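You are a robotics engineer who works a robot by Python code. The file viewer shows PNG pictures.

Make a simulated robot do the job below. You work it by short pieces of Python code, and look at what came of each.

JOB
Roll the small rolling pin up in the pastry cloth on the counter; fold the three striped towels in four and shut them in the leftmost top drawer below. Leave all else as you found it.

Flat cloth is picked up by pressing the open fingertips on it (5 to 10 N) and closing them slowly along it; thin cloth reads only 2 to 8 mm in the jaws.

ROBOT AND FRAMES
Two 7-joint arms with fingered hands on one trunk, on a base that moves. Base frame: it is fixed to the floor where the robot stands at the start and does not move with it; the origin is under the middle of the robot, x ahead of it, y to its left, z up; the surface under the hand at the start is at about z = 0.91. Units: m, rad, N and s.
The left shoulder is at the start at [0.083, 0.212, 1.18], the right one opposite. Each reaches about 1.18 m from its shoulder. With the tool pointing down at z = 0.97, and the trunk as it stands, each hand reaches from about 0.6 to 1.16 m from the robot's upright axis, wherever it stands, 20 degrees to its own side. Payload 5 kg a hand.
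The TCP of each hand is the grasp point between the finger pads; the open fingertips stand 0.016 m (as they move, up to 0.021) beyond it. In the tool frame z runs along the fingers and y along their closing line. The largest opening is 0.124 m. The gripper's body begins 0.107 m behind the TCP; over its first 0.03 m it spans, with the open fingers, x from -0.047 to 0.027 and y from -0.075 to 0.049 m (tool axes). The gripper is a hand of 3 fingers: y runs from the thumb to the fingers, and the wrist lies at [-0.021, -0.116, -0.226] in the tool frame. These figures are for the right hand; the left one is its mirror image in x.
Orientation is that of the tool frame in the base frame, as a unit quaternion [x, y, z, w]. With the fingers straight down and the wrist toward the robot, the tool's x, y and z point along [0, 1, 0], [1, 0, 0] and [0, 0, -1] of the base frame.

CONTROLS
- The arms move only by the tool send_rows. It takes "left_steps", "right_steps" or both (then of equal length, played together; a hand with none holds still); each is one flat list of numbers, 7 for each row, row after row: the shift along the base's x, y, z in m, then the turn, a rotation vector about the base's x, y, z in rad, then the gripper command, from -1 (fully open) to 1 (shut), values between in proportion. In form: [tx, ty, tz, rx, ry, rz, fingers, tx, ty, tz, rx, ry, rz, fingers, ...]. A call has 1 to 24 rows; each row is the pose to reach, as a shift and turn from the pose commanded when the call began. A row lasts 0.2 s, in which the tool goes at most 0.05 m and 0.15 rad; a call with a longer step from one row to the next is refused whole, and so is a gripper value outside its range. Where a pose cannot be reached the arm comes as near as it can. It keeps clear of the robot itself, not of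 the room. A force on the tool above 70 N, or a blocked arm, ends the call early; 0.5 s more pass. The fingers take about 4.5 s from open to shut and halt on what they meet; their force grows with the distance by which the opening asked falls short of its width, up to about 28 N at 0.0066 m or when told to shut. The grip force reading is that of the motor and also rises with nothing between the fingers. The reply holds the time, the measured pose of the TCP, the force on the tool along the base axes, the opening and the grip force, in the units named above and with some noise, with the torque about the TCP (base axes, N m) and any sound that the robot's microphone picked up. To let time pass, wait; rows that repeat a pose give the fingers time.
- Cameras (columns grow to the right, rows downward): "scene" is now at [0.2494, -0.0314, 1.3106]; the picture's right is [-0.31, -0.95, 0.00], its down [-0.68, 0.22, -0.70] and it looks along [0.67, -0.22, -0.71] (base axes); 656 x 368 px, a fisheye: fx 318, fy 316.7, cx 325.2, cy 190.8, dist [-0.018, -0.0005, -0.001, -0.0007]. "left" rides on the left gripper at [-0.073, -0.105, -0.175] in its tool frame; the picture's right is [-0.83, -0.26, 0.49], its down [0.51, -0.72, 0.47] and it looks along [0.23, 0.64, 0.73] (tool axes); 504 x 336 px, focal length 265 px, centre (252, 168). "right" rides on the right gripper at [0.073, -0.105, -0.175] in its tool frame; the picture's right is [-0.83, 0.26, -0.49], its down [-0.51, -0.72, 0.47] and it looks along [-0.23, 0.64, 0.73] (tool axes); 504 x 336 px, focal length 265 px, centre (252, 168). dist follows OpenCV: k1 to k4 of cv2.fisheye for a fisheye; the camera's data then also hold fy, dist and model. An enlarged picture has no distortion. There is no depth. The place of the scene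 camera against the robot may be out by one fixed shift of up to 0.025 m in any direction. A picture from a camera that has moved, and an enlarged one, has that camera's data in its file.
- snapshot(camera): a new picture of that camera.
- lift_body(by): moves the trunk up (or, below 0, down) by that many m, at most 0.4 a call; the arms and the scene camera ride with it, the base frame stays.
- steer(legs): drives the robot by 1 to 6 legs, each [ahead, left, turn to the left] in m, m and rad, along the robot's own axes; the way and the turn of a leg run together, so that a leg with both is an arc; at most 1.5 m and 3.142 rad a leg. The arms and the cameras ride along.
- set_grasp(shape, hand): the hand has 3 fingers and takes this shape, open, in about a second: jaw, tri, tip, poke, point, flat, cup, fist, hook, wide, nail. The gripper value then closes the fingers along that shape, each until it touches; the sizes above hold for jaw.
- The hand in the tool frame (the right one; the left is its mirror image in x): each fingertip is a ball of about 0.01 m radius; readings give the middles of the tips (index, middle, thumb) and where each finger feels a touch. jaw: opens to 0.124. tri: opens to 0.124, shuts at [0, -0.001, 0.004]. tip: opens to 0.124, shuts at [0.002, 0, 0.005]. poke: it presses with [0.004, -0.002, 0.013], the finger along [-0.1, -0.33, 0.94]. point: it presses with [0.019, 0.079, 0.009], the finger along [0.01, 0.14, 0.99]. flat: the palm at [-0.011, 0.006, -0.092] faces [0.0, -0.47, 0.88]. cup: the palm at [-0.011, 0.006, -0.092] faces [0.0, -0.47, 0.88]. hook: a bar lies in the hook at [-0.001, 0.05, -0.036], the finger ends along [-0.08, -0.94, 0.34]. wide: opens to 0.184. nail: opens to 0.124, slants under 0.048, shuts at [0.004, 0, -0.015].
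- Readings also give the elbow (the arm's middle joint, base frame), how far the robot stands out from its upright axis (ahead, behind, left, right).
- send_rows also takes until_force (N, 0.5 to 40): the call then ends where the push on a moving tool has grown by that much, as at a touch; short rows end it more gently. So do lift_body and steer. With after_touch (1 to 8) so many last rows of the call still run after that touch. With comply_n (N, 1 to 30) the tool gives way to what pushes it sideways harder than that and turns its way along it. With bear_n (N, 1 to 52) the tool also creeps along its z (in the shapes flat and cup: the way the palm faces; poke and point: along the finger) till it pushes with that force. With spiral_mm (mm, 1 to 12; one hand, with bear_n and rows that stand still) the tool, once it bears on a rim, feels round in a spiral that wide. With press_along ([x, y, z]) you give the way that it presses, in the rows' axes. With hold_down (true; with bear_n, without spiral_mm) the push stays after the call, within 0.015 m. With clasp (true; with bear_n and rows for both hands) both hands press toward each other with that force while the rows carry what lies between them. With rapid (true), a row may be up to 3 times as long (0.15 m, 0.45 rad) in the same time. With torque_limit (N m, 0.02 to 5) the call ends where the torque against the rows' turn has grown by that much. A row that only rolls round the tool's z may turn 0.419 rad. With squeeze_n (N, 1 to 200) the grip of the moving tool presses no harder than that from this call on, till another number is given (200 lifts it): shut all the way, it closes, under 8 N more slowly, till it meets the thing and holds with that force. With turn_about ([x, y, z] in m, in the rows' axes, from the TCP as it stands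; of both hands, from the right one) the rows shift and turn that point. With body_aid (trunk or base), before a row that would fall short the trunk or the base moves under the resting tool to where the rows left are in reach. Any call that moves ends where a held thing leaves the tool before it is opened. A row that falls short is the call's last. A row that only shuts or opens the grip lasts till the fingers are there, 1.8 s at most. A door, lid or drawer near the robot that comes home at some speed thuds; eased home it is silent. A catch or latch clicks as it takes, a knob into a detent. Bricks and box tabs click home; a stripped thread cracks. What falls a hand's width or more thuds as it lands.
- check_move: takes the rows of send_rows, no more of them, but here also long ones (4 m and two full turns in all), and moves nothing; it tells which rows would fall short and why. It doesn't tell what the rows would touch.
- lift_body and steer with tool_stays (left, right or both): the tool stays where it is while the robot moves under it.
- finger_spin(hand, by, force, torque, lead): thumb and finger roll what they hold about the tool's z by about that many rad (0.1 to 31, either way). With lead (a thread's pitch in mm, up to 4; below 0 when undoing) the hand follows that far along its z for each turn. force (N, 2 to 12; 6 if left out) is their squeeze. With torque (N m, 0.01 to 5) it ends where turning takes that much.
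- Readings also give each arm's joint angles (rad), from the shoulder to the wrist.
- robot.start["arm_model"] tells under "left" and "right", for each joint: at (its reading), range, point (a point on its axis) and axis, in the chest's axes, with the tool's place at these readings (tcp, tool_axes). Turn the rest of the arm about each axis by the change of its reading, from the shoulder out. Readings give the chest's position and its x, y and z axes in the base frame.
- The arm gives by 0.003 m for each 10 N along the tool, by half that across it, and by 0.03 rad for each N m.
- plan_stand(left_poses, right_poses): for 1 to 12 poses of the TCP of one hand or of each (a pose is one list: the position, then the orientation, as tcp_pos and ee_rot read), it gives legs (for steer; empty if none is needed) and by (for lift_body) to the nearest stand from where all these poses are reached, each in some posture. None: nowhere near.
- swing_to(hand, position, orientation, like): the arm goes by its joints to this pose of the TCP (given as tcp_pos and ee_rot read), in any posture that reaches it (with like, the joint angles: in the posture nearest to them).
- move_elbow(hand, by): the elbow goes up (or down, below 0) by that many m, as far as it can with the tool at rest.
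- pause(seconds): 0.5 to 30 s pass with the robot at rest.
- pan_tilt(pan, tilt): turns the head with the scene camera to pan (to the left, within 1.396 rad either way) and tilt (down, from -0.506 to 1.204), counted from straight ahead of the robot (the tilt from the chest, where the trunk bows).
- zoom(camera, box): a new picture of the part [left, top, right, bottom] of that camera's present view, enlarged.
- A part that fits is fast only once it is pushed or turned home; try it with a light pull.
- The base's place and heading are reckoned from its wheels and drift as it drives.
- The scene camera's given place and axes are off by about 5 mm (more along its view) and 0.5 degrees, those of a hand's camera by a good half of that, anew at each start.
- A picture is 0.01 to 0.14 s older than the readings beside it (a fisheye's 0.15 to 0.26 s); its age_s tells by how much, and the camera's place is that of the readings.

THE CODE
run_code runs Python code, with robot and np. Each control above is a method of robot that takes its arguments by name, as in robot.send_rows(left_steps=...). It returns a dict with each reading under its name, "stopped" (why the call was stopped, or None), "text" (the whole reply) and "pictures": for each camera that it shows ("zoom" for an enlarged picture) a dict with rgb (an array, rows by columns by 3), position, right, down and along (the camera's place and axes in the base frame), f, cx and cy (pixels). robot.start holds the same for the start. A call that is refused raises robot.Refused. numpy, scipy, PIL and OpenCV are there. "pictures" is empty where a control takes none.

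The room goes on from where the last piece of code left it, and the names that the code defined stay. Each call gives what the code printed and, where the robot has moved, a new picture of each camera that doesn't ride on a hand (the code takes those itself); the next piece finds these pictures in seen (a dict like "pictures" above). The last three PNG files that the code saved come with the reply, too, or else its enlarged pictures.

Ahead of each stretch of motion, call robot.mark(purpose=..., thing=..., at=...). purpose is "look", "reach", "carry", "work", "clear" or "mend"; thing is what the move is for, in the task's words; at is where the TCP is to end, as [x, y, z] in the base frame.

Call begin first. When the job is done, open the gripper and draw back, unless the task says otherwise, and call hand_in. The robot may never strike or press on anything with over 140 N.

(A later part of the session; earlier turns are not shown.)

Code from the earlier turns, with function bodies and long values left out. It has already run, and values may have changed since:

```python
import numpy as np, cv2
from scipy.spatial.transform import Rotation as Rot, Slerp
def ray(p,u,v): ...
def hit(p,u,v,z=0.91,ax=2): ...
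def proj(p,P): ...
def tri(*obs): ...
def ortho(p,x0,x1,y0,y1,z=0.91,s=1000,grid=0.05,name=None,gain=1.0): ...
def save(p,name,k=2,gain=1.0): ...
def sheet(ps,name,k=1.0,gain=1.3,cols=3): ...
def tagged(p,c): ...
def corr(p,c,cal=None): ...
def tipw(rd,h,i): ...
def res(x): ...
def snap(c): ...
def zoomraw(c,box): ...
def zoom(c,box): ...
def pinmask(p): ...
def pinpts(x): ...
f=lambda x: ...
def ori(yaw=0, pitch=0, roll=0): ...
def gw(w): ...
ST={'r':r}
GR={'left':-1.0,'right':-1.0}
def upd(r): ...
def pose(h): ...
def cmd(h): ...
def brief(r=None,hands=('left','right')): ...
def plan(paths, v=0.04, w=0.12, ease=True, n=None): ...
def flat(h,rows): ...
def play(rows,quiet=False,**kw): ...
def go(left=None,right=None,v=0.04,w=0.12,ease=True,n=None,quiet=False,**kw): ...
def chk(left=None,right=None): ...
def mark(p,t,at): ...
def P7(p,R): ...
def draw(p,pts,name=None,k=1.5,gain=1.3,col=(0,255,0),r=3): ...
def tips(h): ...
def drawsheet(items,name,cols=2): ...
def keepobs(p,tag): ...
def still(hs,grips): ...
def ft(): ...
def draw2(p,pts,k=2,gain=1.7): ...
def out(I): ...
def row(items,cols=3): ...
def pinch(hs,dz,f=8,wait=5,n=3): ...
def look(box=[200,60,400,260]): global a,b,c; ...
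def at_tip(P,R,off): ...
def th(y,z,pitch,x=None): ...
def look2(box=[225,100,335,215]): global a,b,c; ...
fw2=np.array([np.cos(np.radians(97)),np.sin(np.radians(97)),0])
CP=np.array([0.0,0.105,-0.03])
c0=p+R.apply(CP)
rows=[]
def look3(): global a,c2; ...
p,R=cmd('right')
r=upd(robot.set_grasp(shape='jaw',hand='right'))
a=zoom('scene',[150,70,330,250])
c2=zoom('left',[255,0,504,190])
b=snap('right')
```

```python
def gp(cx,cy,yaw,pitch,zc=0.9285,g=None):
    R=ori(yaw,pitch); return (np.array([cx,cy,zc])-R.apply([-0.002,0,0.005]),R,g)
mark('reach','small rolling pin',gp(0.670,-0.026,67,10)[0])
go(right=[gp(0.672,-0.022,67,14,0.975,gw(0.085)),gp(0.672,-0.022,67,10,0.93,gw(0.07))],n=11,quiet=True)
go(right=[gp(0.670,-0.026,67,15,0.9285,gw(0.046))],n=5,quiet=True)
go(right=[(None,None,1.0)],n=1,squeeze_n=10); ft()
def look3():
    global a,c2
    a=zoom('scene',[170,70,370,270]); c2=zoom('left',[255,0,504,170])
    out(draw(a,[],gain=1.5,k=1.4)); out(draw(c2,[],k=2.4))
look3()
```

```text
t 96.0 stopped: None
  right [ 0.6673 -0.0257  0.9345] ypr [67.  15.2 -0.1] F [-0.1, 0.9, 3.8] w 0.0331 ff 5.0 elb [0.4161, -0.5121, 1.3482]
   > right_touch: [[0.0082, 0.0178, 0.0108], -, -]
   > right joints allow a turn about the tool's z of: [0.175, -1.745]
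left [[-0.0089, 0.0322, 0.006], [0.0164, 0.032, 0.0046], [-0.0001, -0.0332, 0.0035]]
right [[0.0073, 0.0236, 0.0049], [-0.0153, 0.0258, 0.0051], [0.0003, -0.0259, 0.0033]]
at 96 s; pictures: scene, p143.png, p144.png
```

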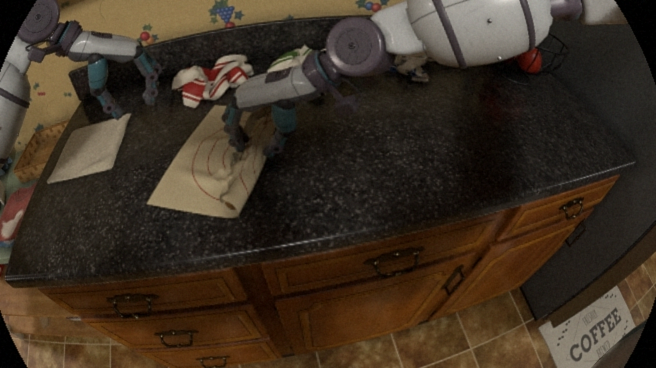

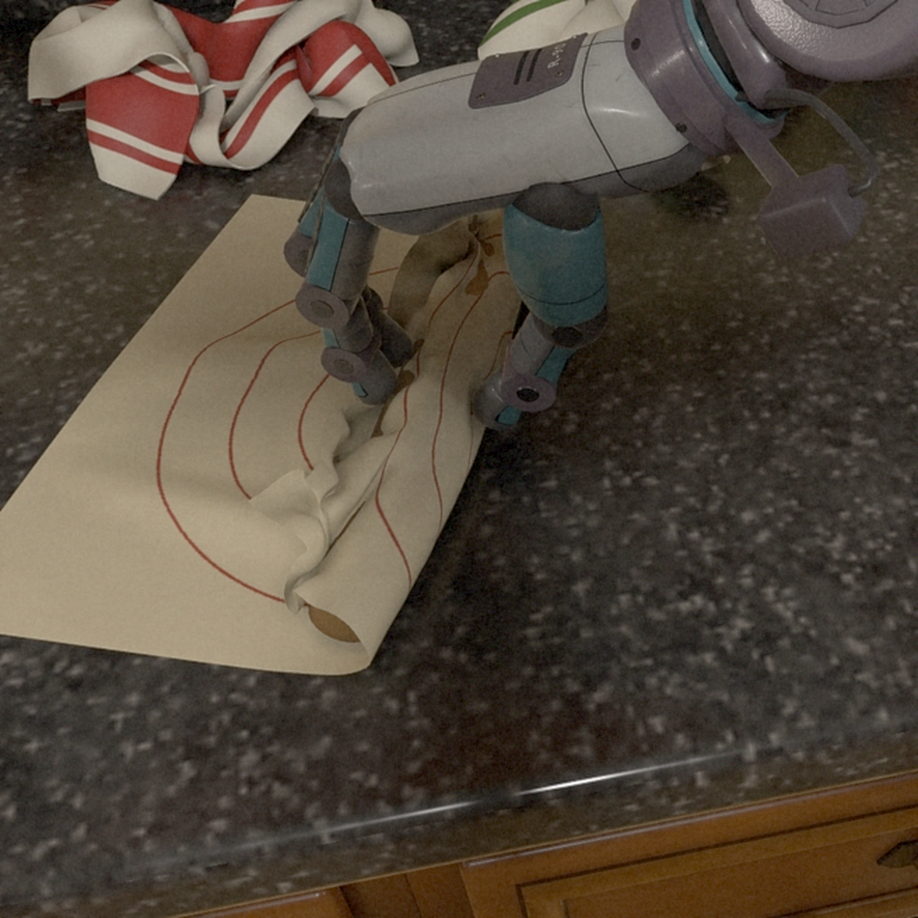

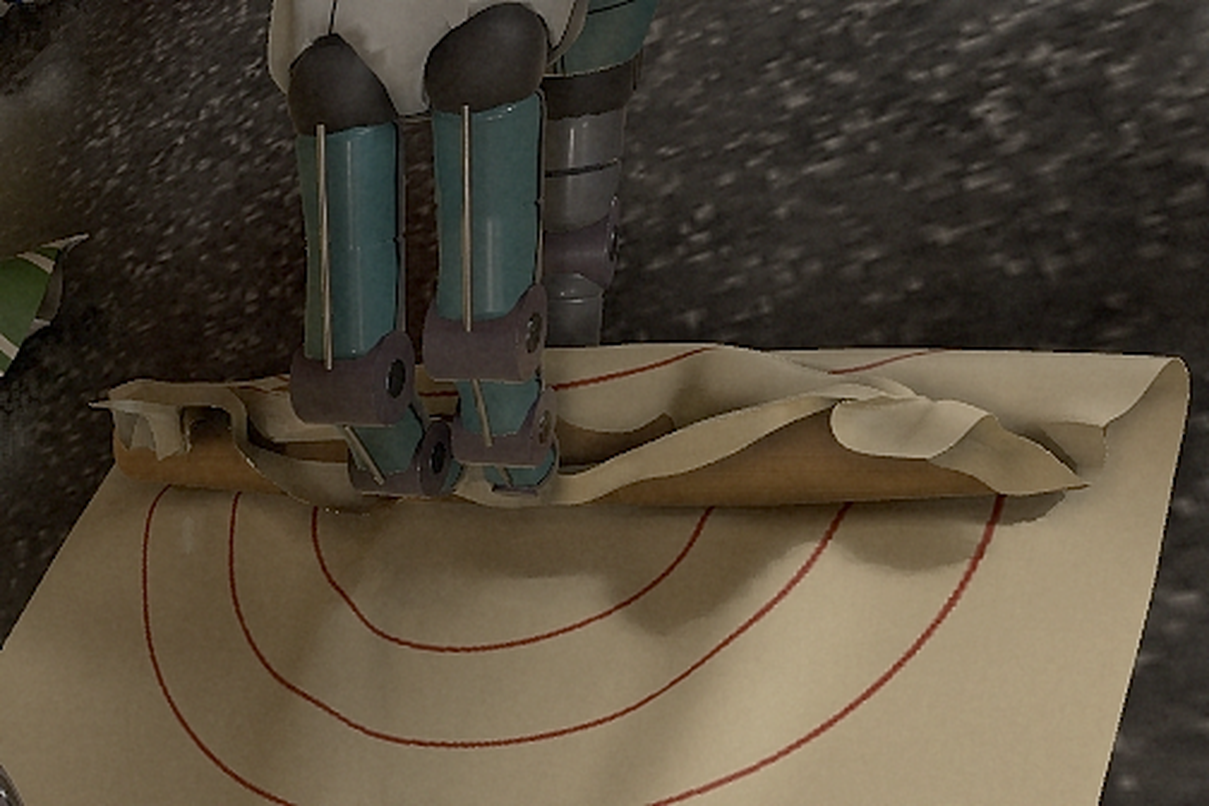

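```python
def gp(cx,cy,yaw,pitch,zc=0.926,g=None,d=0.008):
    R=ori(yaw,pitch); return (np.array([cx,cy,zc])-R.apply([-0.002,0,d]),R,g)
p,R=pose('right'); print('axis now',p+R.apply([-0.002,0,0.008]))
wp=[gp(0.668,-0.07,76,0,0.9268),gp(0.675,-0.15,86,-15,0.9268),gp(0.678,-0.19,88,-27,0.9268)]
c1=chk(right=wp+[gp(0.678,-0.19,88,-50,0.945)])
mark('work','small rolling pin',wp[-1][0])
go(right=wp,v=0.016,w=0.07); ft(); print(ST['r']['right_joint angles'])
def look3(box=[240,70,440,270]):
    global a,c2
    a=zoom('scene',box); c2=zoom('left',[255,0,504,120])
    out(draw(a,[],gain=1.5,k=1.4)); out(draw(c2,[],k=2.4))
look3()
```

```text
axis now [ 0.67   -0.0246  0.9268]
every row is in reach
right fingertips at the last pose, as now bent (base frame): [[0.668, -0.171, 0.927], [0.691, -0.172, 0.927], [0.675, -0.202, 0.967]]
t 102.7 stopped: None
  right [ 0.6759 -0.1846  0.9353] ypr [ 88.1 -26.8  -0.1] F [-0.3, 2.2, 4.8] w 0.0298 ff 5.2 elb [0.427, -0.503, 1.3432]
   > right_touch: [[0.008, 0.0134, 0.0068], [-0.0142, 0.0148, 0.0074], [0.0001, -0.0183, 0.0083]]
   > right joints allow a turn about the tool's z of: [2.094, -1.047]
left [[-0.0089, 0.0322, 0.006], [0.0164, 0.032, 0.0046], [-0.0001, -0.0332, 0.0035]]
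right [[0.009, 0.0225, 0.0043], [-0.0147, 0.0218, 0.0039], [0.0003, -0.0259, 0.0033]]
[-0.525, 2.428, 0.918, 1.841, 1.983, -1.044, -0.642]
at 103 s; pictures: scene, p145.png, p146.png
```

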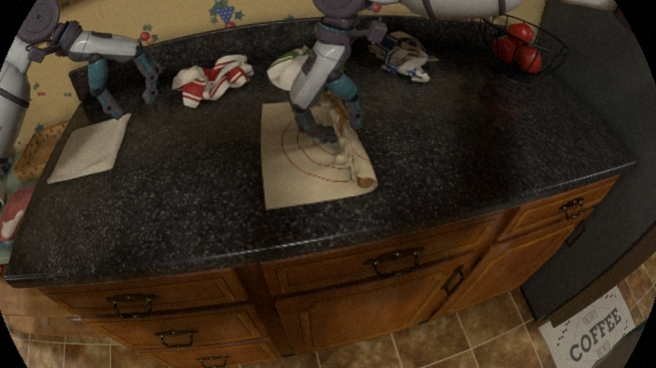

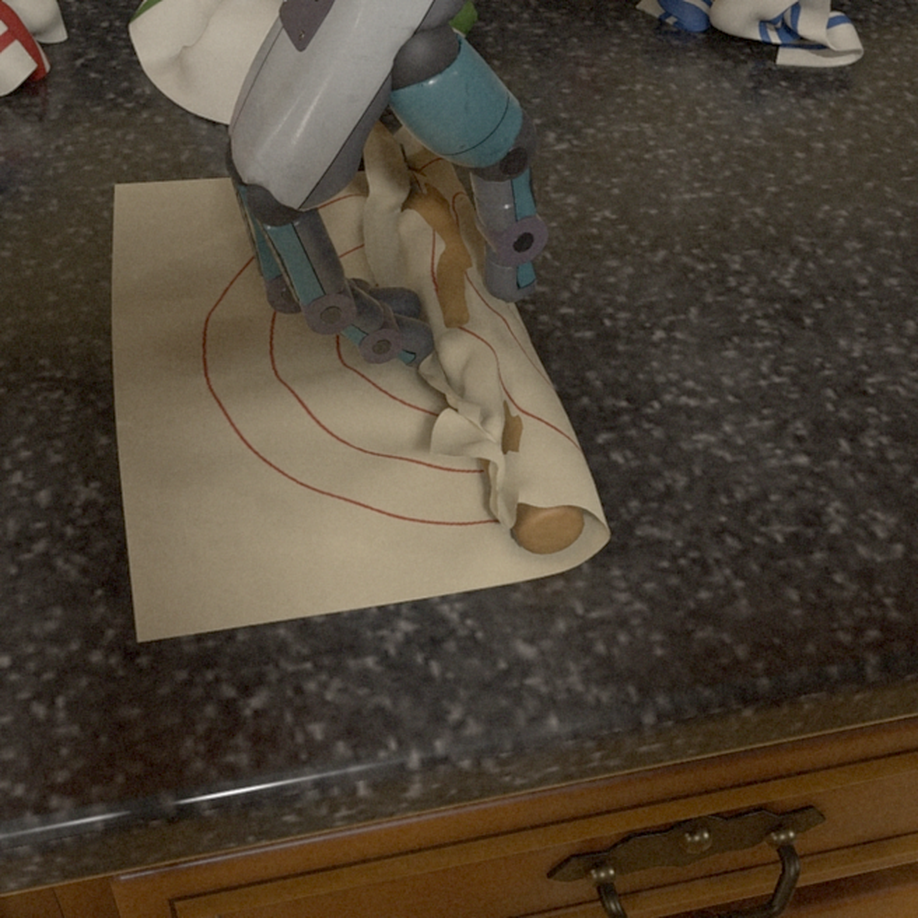

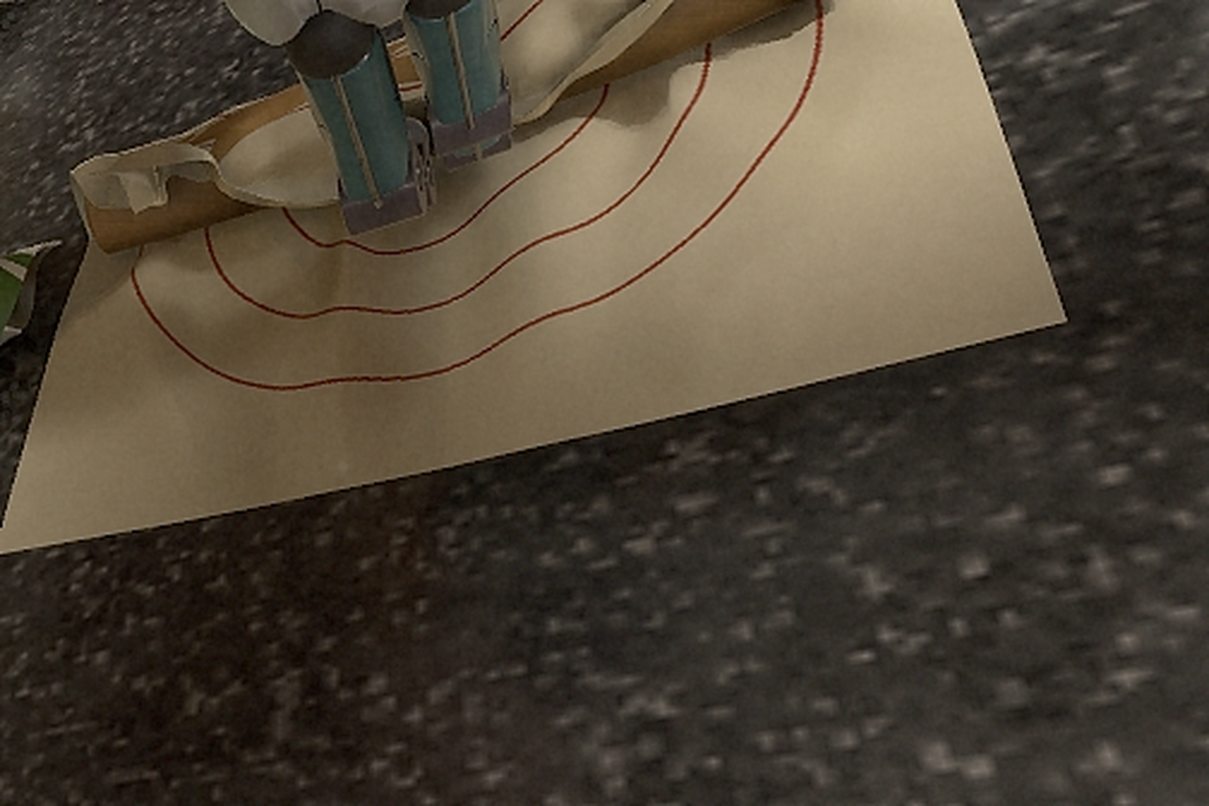

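```python
YC=-0.194; XC=0.678; ZP=0.9235; D=0.0185
def cg(y,pitch,dz=0.0,g=None,d=None,x=None,yaw=89):
    return gp(XC if x is None else x,y,yaw,pitch,ZP+dz,g,D if d is None else d)
mark('work','small rolling pin',cg(YC,-38)[0])
go(right=[cg(YC+0.003,-38,d=0.0165)],w=0.06)
YC+=0.003
go(right=[cg(YC,-38,0.001,gw(0.038),d=0.0165)],n=2,quiet=True)
go(right=[cg(YC,-25,0.008,gw(0.038)),cg(YC,5,0.012,gw(0.036)),cg(YC,34,0.009,gw(0.031))],w=0.13)
look3(); b=snap('right'); out(draw(b,tips('right'),k=2))
print(tips('right'))
```

```text
t 104.3 stopped: None
  right [ 0.6757 -0.1798  0.9362] ypr [ 88.8 -37.8  -0.1] F [-0.2, 0.4, 2.8] w 0.026 ff 7.8 elb [0.455, -0.472, 1.3351]
   > right_touch: [-, -, [0.0013, -0.0177, 0.0125]]
   > right joints allow a turn about the tool's z of: [1.745, -0.698]
t 108.9 stopped: None
  right [ 0.676  -0.2006  0.9478] ypr [88.7 34.2  0.1] F [0.0, -0.1, 0.8] w 0.0317 ff 0.2 elb [0.3118, -0.632, 1.159]
   > right joints allow a turn about the tool's z of: [1.745, -2.094]
[array([ 0.6682, -0.1761,  0.9583]), array([ 0.6924, -0.1775,  0.9578]), array([ 0.6756, -0.2204,  0.9302])]
at 110 s; pictures: scene, p147.png, p148.png, p149.png
```

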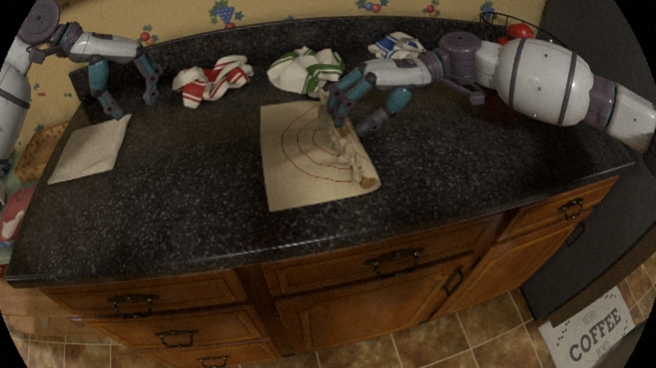

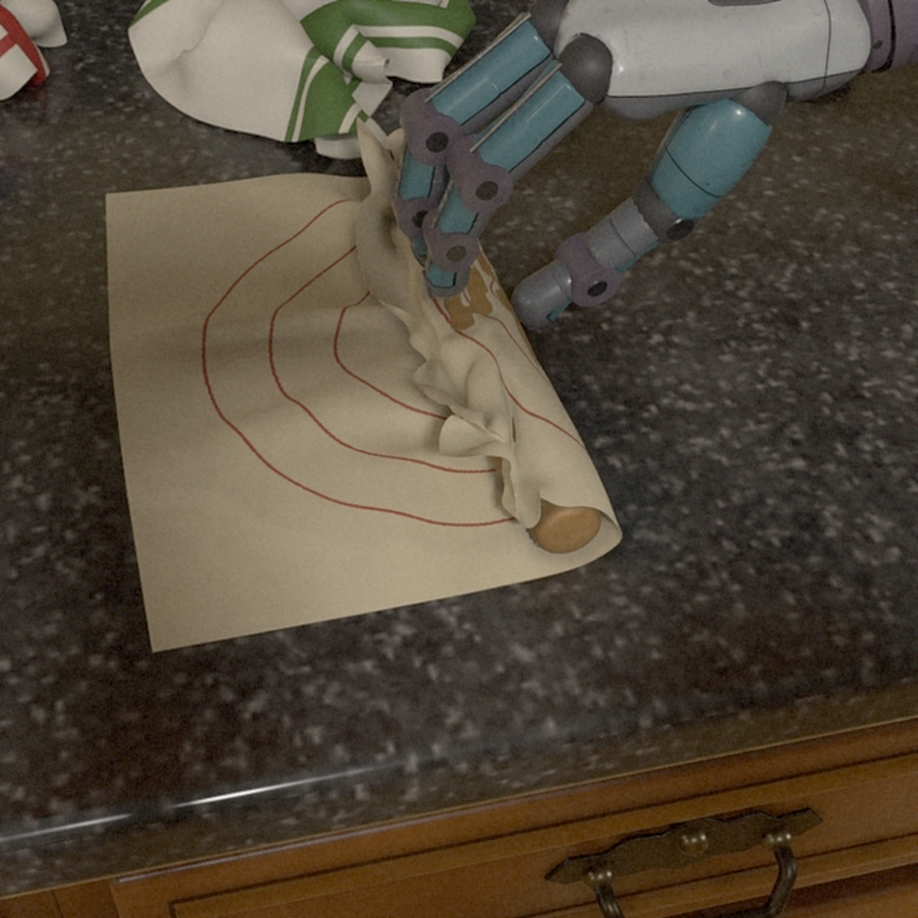

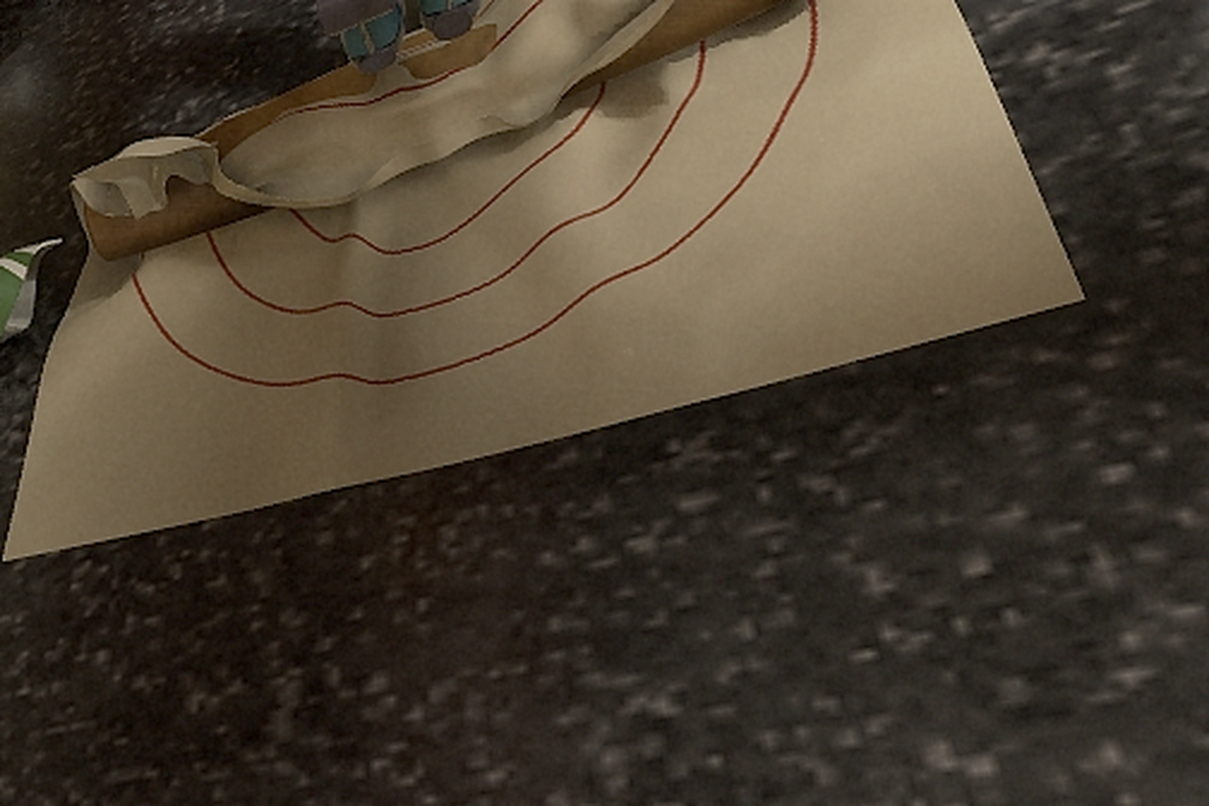

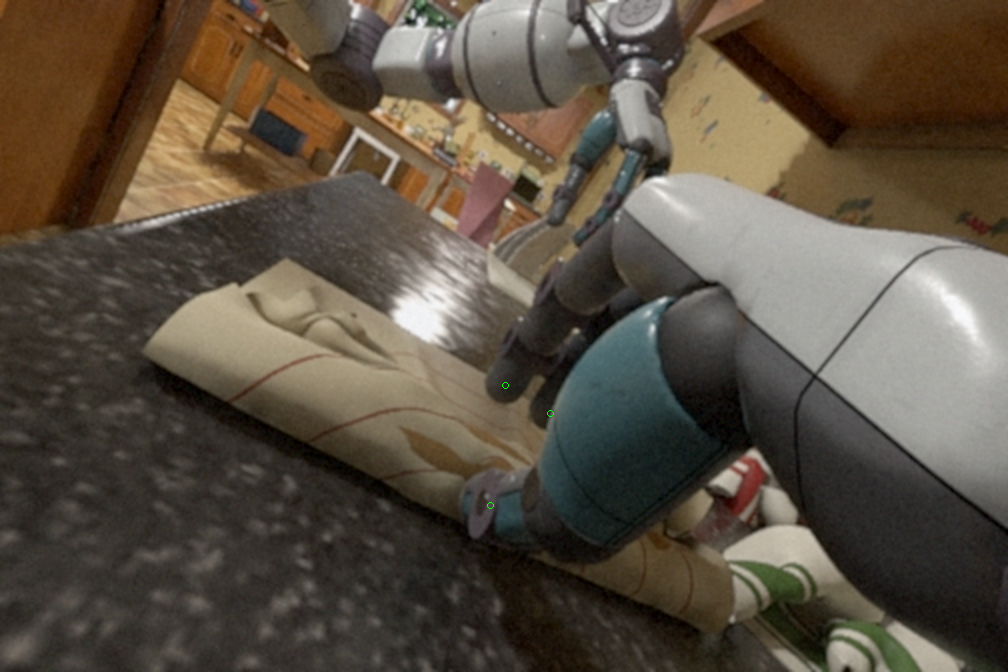

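```python
def stroke(y0,dy,dz=0.0,f=3.5,p0=34,p1=-37,n=13,g=None):
    g=GR['right'] if g is None else g
    s=cg(y0,p0,dz); rows=[(cg(y0,p0,dz+0.003)[0],s[1],g),(s[0],s[1],g),(s[0],s[1],g)]
    for t in np.arange(1,n+1)/n:
        q=cg(y0+dy*t,p0+(p1-p0)*t,dz); rows.append((q[0],q[1],g))
    r=play({'right':rows},bear_n=f,press_along=[0,0,-1])
    p,R=pose('right'); print('axis',p+R.apply([-0.002,0,D])); ft(); return r
mark('work','small rolling pin',cg(YC+0.02,-37)[0])
stroke(YC,0.02,0.001); YC+=0.02
look3()
```

```text
t 114.0 stopped: None
  right [ 0.6759 -0.1594  0.9364] ypr [ 88.5 -37.2  -0.3] F [-0.3, 0.9, 1.7] w 0.0312 ff 1.5 elb [0.4601, -0.4469, 1.3609]
   > right joints allow a turn about the tool's z of: [1.745, -0.524]
axis [ 0.6777 -0.1706  0.9217]
left [[-0.0089, 0.0322, 0.006], [0.0164, 0.032, 0.0046], [-0.0001, -0.0332, 0.0035]]
right [[0.0075, 0.0237, 0.0051], [-0.0161, 0.0244, 0.0047], [0.0, -0.0263, 0.0024]]
at 114 s; pictures: scene, p150.png, p151.png
```

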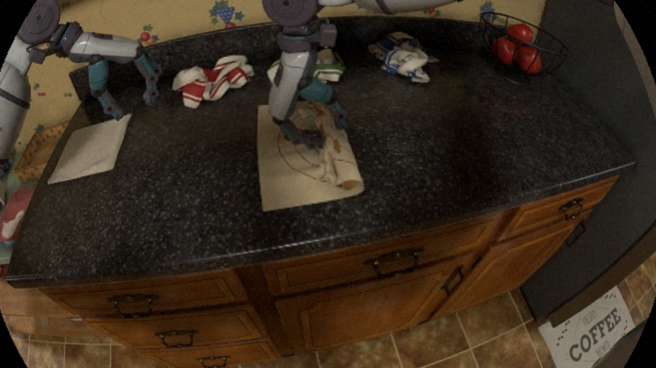

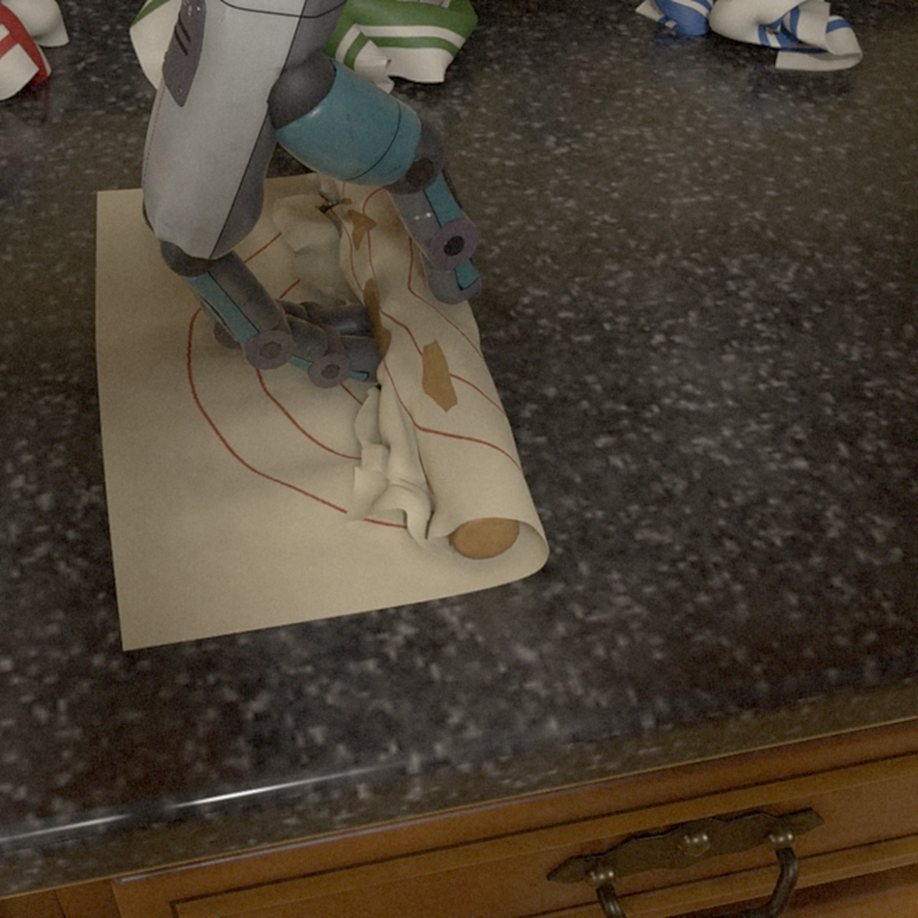

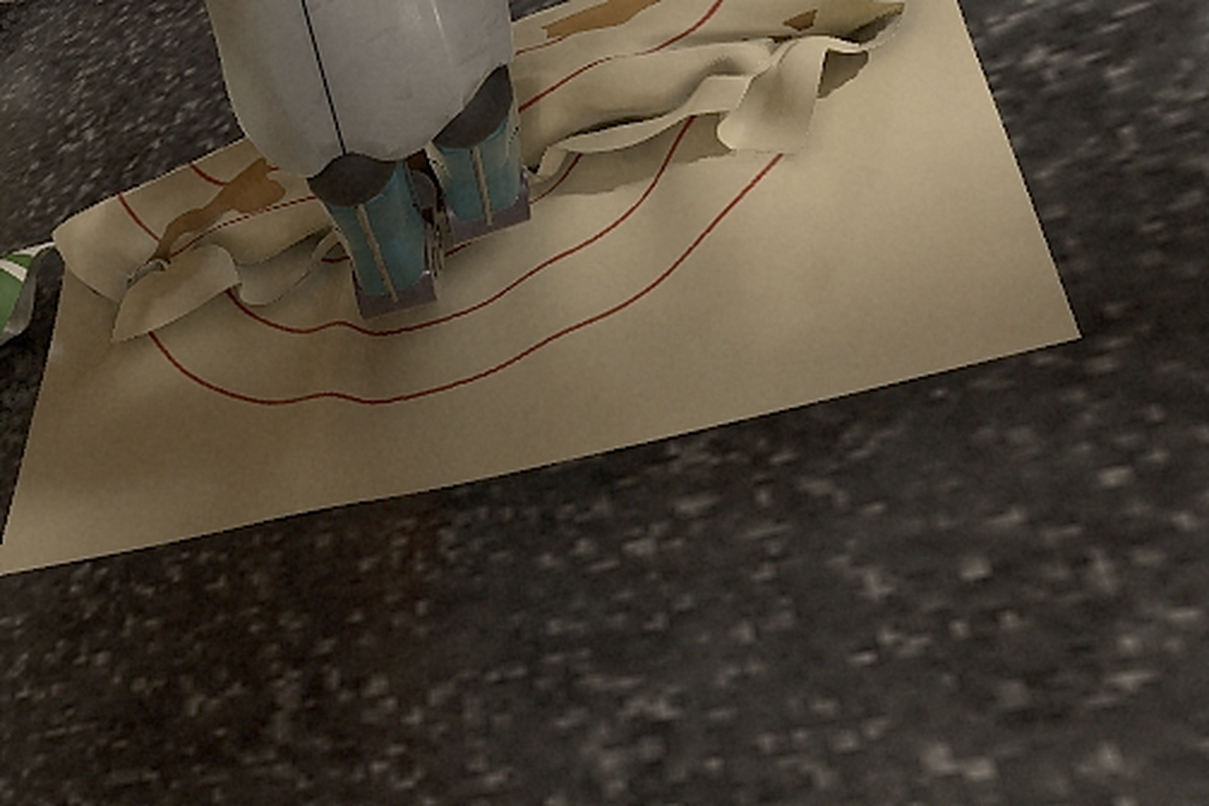

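```python
print(hit(a,484/1.4,538/1.4,0.928))
YC=-0.170
def back(y,dz=0.0,g=0.031):
    go(right=[cg(y+0.004,-36,dz+0.001,gw(0.042))],n=2,quiet=True)
    return go(right=[cg(y+0.002,-22,dz+0.010,gw(0.042)),cg(y,5,dz+0.013,gw(0.038)),cg(y,34,dz+0.009,gw(g))],w=0.14)
mark('reach','small rolling pin',cg(YC,34)[0])
back(YC)
look3()
```

```text
[ 0.5548 -0.154   0.928 ]
t 118.0 stopped: None
  right [ 0.6763 -0.1803  0.9473] ypr [89.1 34.  -0.3] F [0.1, 0.4, 0.4] w 0.0308 ff 0.0 elb [0.3228, -0.627, 1.1612]
   > right joints allow a turn about the tool's z of: [1.745, -2.094]
at 118 s; pictures: scene, p152.png, p153.png
```

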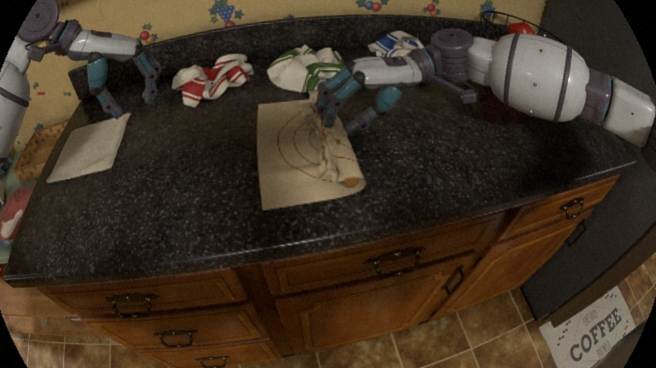

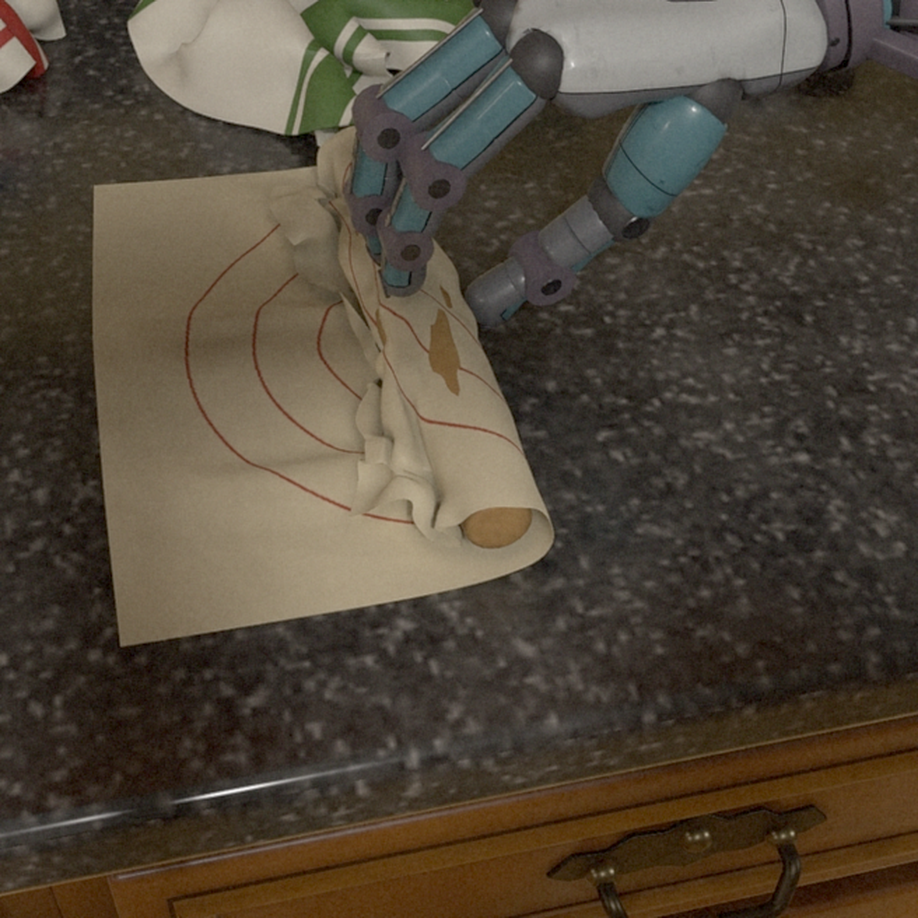

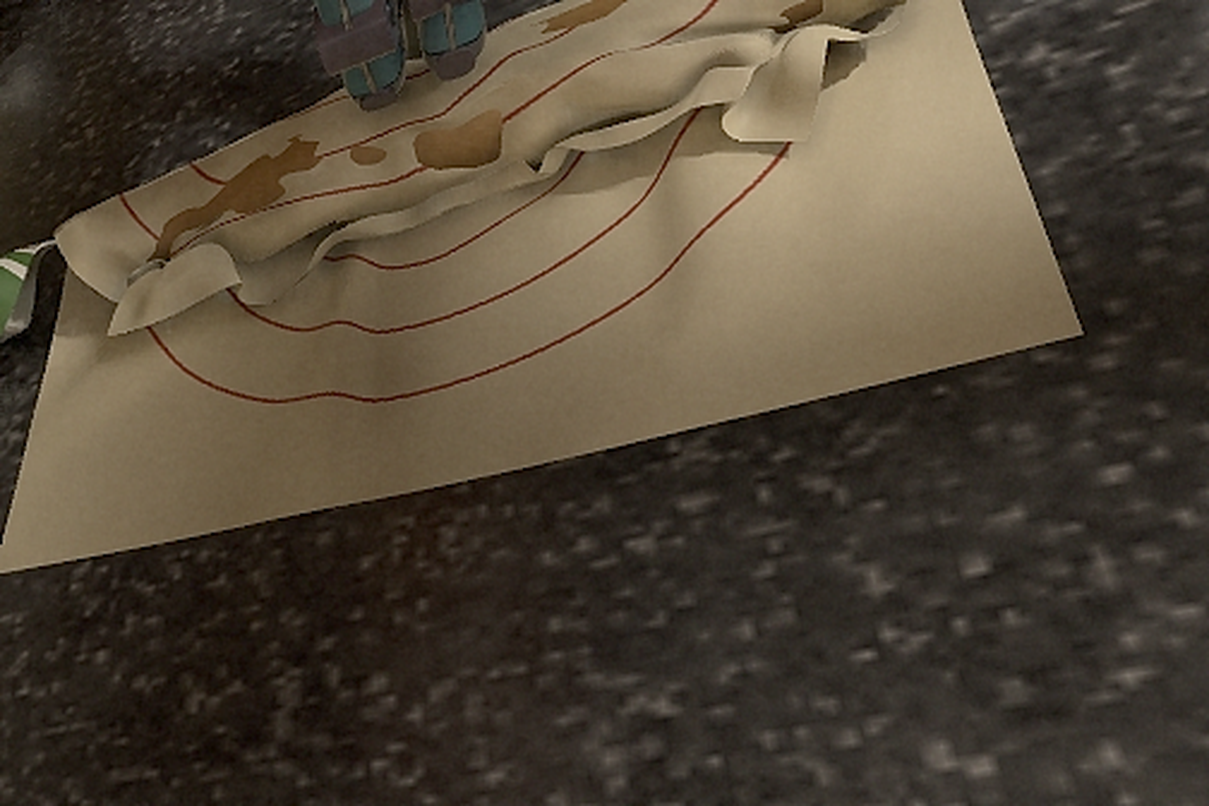

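```python
YC=-0.169
mark('work','small rolling pin',cg(YC+0.02,-37)[0])
stroke(YC,0.021,-0.001,f=5); YC+=0.021
look3()
```

```text
t 122.0 stopped: None
  right [ 0.6765 -0.1358  0.934 ] ypr [ 89.5 -36.4   0.1] F [-0.3, 1.4, 5.0] w 0.027 ff 0.0 elb [0.472, -0.442, 1.34]
   > right_touch: [-, [-0.016, 0.0466, 0.0009], -]
   > right joints allow a turn about the tool's z of: [1.571, -0.349]
axis [ 0.6784 -0.1468  0.9191]
left [[-0.0089, 0.0322, 0.006], [0.0164, 0.032, 0.0046], [-0.0001, -0.0332, 0.0035]]
right [[0.0088, 0.0244, 0.0053], [-0.0159, 0.0217, 0.0024], [-0.0001, -0.0239, 0.0038]]
at 122 s; pictures: scene, p154.png, p155.png
```

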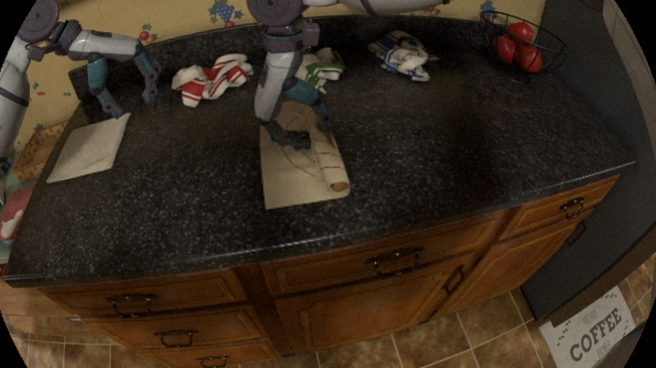

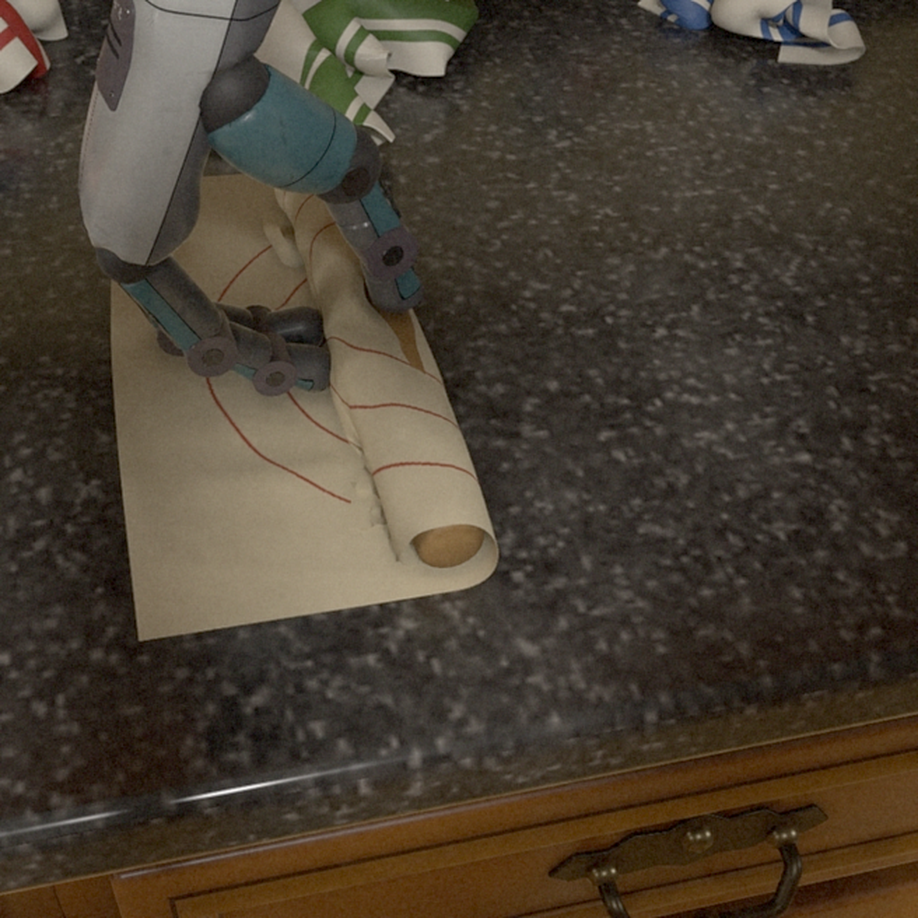

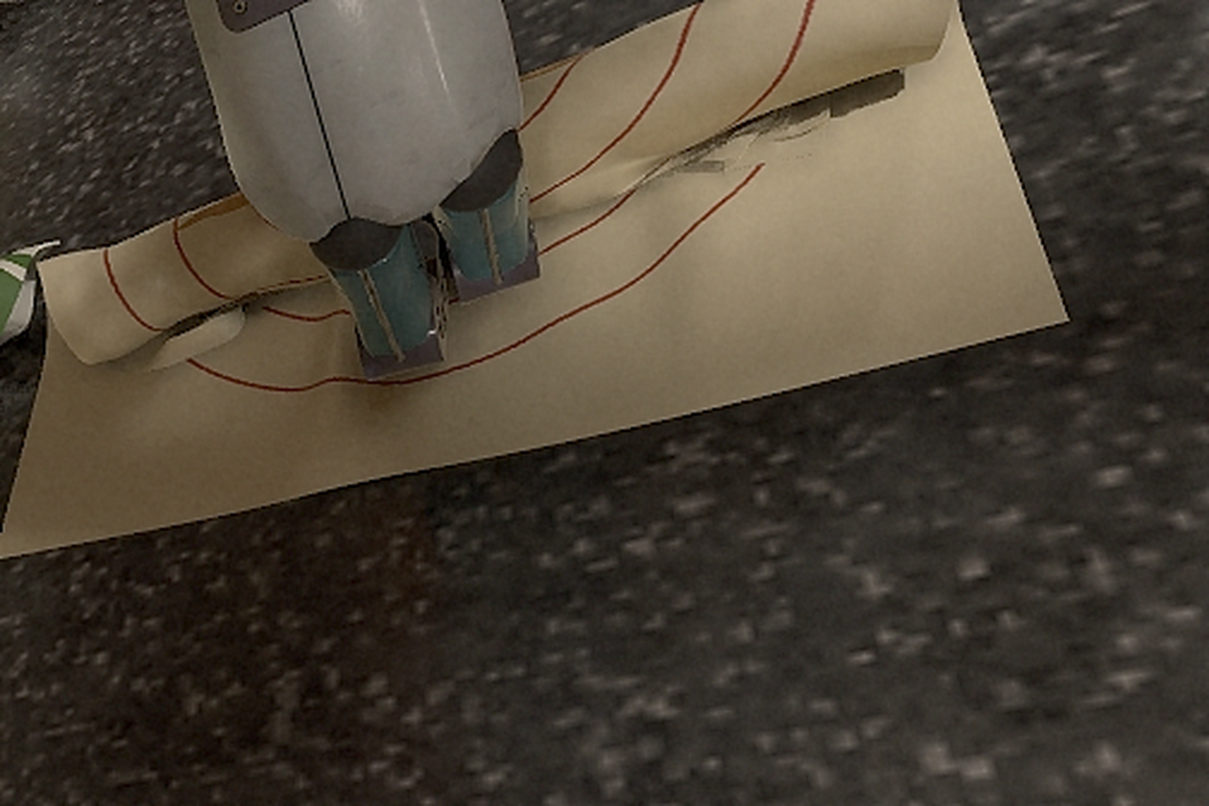

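```python
print(hit(a,448/1.4,546/1.4,0.928))
YC=-0.145
def back(y,dz=0.0,g=0.031,p0=34,p1=-34):
    return go(right=[cg(y+0.004,p1,dz+0.002,gw(0.042)),cg(y+0.002,-22,dz+0.011,gw(0.042)),cg(y,5,dz+0.014,gw(0.038)),cg(y,p0,dz+0.009,gw(g))],w=0.14,quiet=True)
go(right=[cg(YC+0.003,-36,-0.002,gw(0.040))],n=2,quiet=True)
mark('reach','small rolling pin',cg(YC,34)[0]); back(YC)
mark('work','small rolling pin',cg(YC+0.012,-34)[0])
r=stroke(YC,0.012,0.0,f=4.5,p1=-34); YC+=0.012
look3()
```

```text
[ 0.5515 -0.1388  0.928 ]
t 130.1 stopped: None
  right [ 0.6764 -0.1237  0.9347] ypr [ 88.8 -34.1   0.1] F [-0.3, 1.2, 2.1] w 0.0298 ff 0.0 elb [0.4719, -0.441, 1.3411]
   > right joints allow a turn about the tool's z of: [1.571, -0.349]
axis [ 0.6781 -0.1341  0.9194]
left [[-0.0089, 0.0322, 0.006], [0.0164, 0.032, 0.0046], [-0.0001, -0.0332, 0.0035]]
right [[0.0083, 0.0248, 0.0045], [-0.0151, 0.0252, 0.0045], [-0.0001, -0.0269, 0.0041]]
at 130 s; pictures: scene, p156.png, p157.png
```

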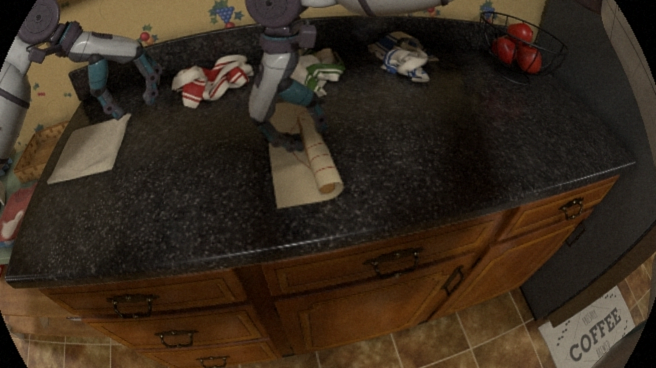

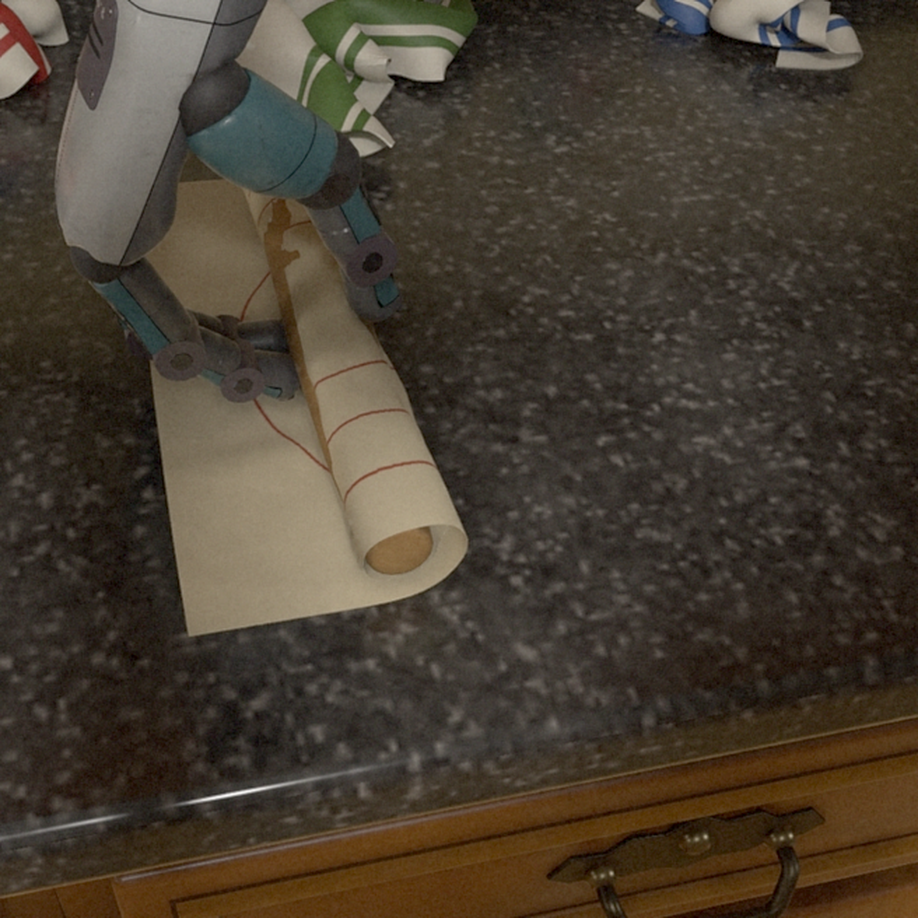

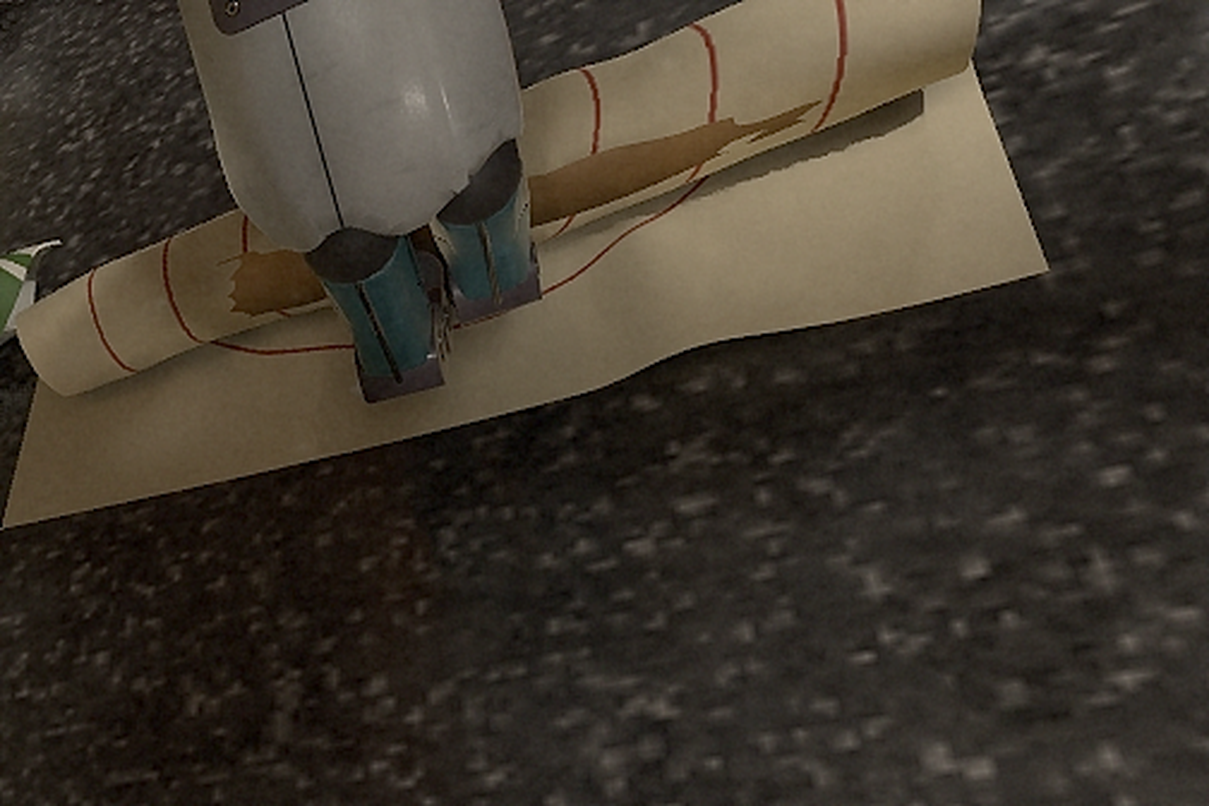

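```python
print(hit(a,399/1.4,552/1.4,0.928))
YC=-0.130
mark('reach','small rolling pin',cg(YC,34)[0])
go(right=[cg(YC+0.001,-34,-0.002,gw(0.040))],n=2,quiet=True); back(YC,g=0.033)
mark('work','small rolling pin',cg(YC+0.008,-34)[0])
r=stroke(YC,0.008,0.0,f=4.5,p1=-34); YC+=0.008
look3()
```

```text
[ 0.5554 -0.1213  0.928 ]
t 137.6 stopped: None
  right [ 0.6768 -0.1099  0.9326] ypr [ 88.6 -33.6  -0.7] F [-0.2, 0.3, 13.6] w 0.0329 ff 0.1 elb [0.4788, -0.4422, 1.3219]
   > right_touch: [-, [-0.0146, 0.047, 0.0019], -]
   > right joints allow a turn about the tool's z of: [1.396, -0.349]
axis [ 0.6788 -0.1202  0.9172]
left [[-0.0089, 0.0322, 0.006], [0.0164, 0.032, 0.0046], [-0.0001, -0.0332, 0.0035]]
right [[0.0093, 0.024, 0.0047], [-0.0144, 0.0228, 0.0044], [0.0003, -0.0271, 0.0025]]
at 138 s; pictures: scene, p158.png, p159.png
```

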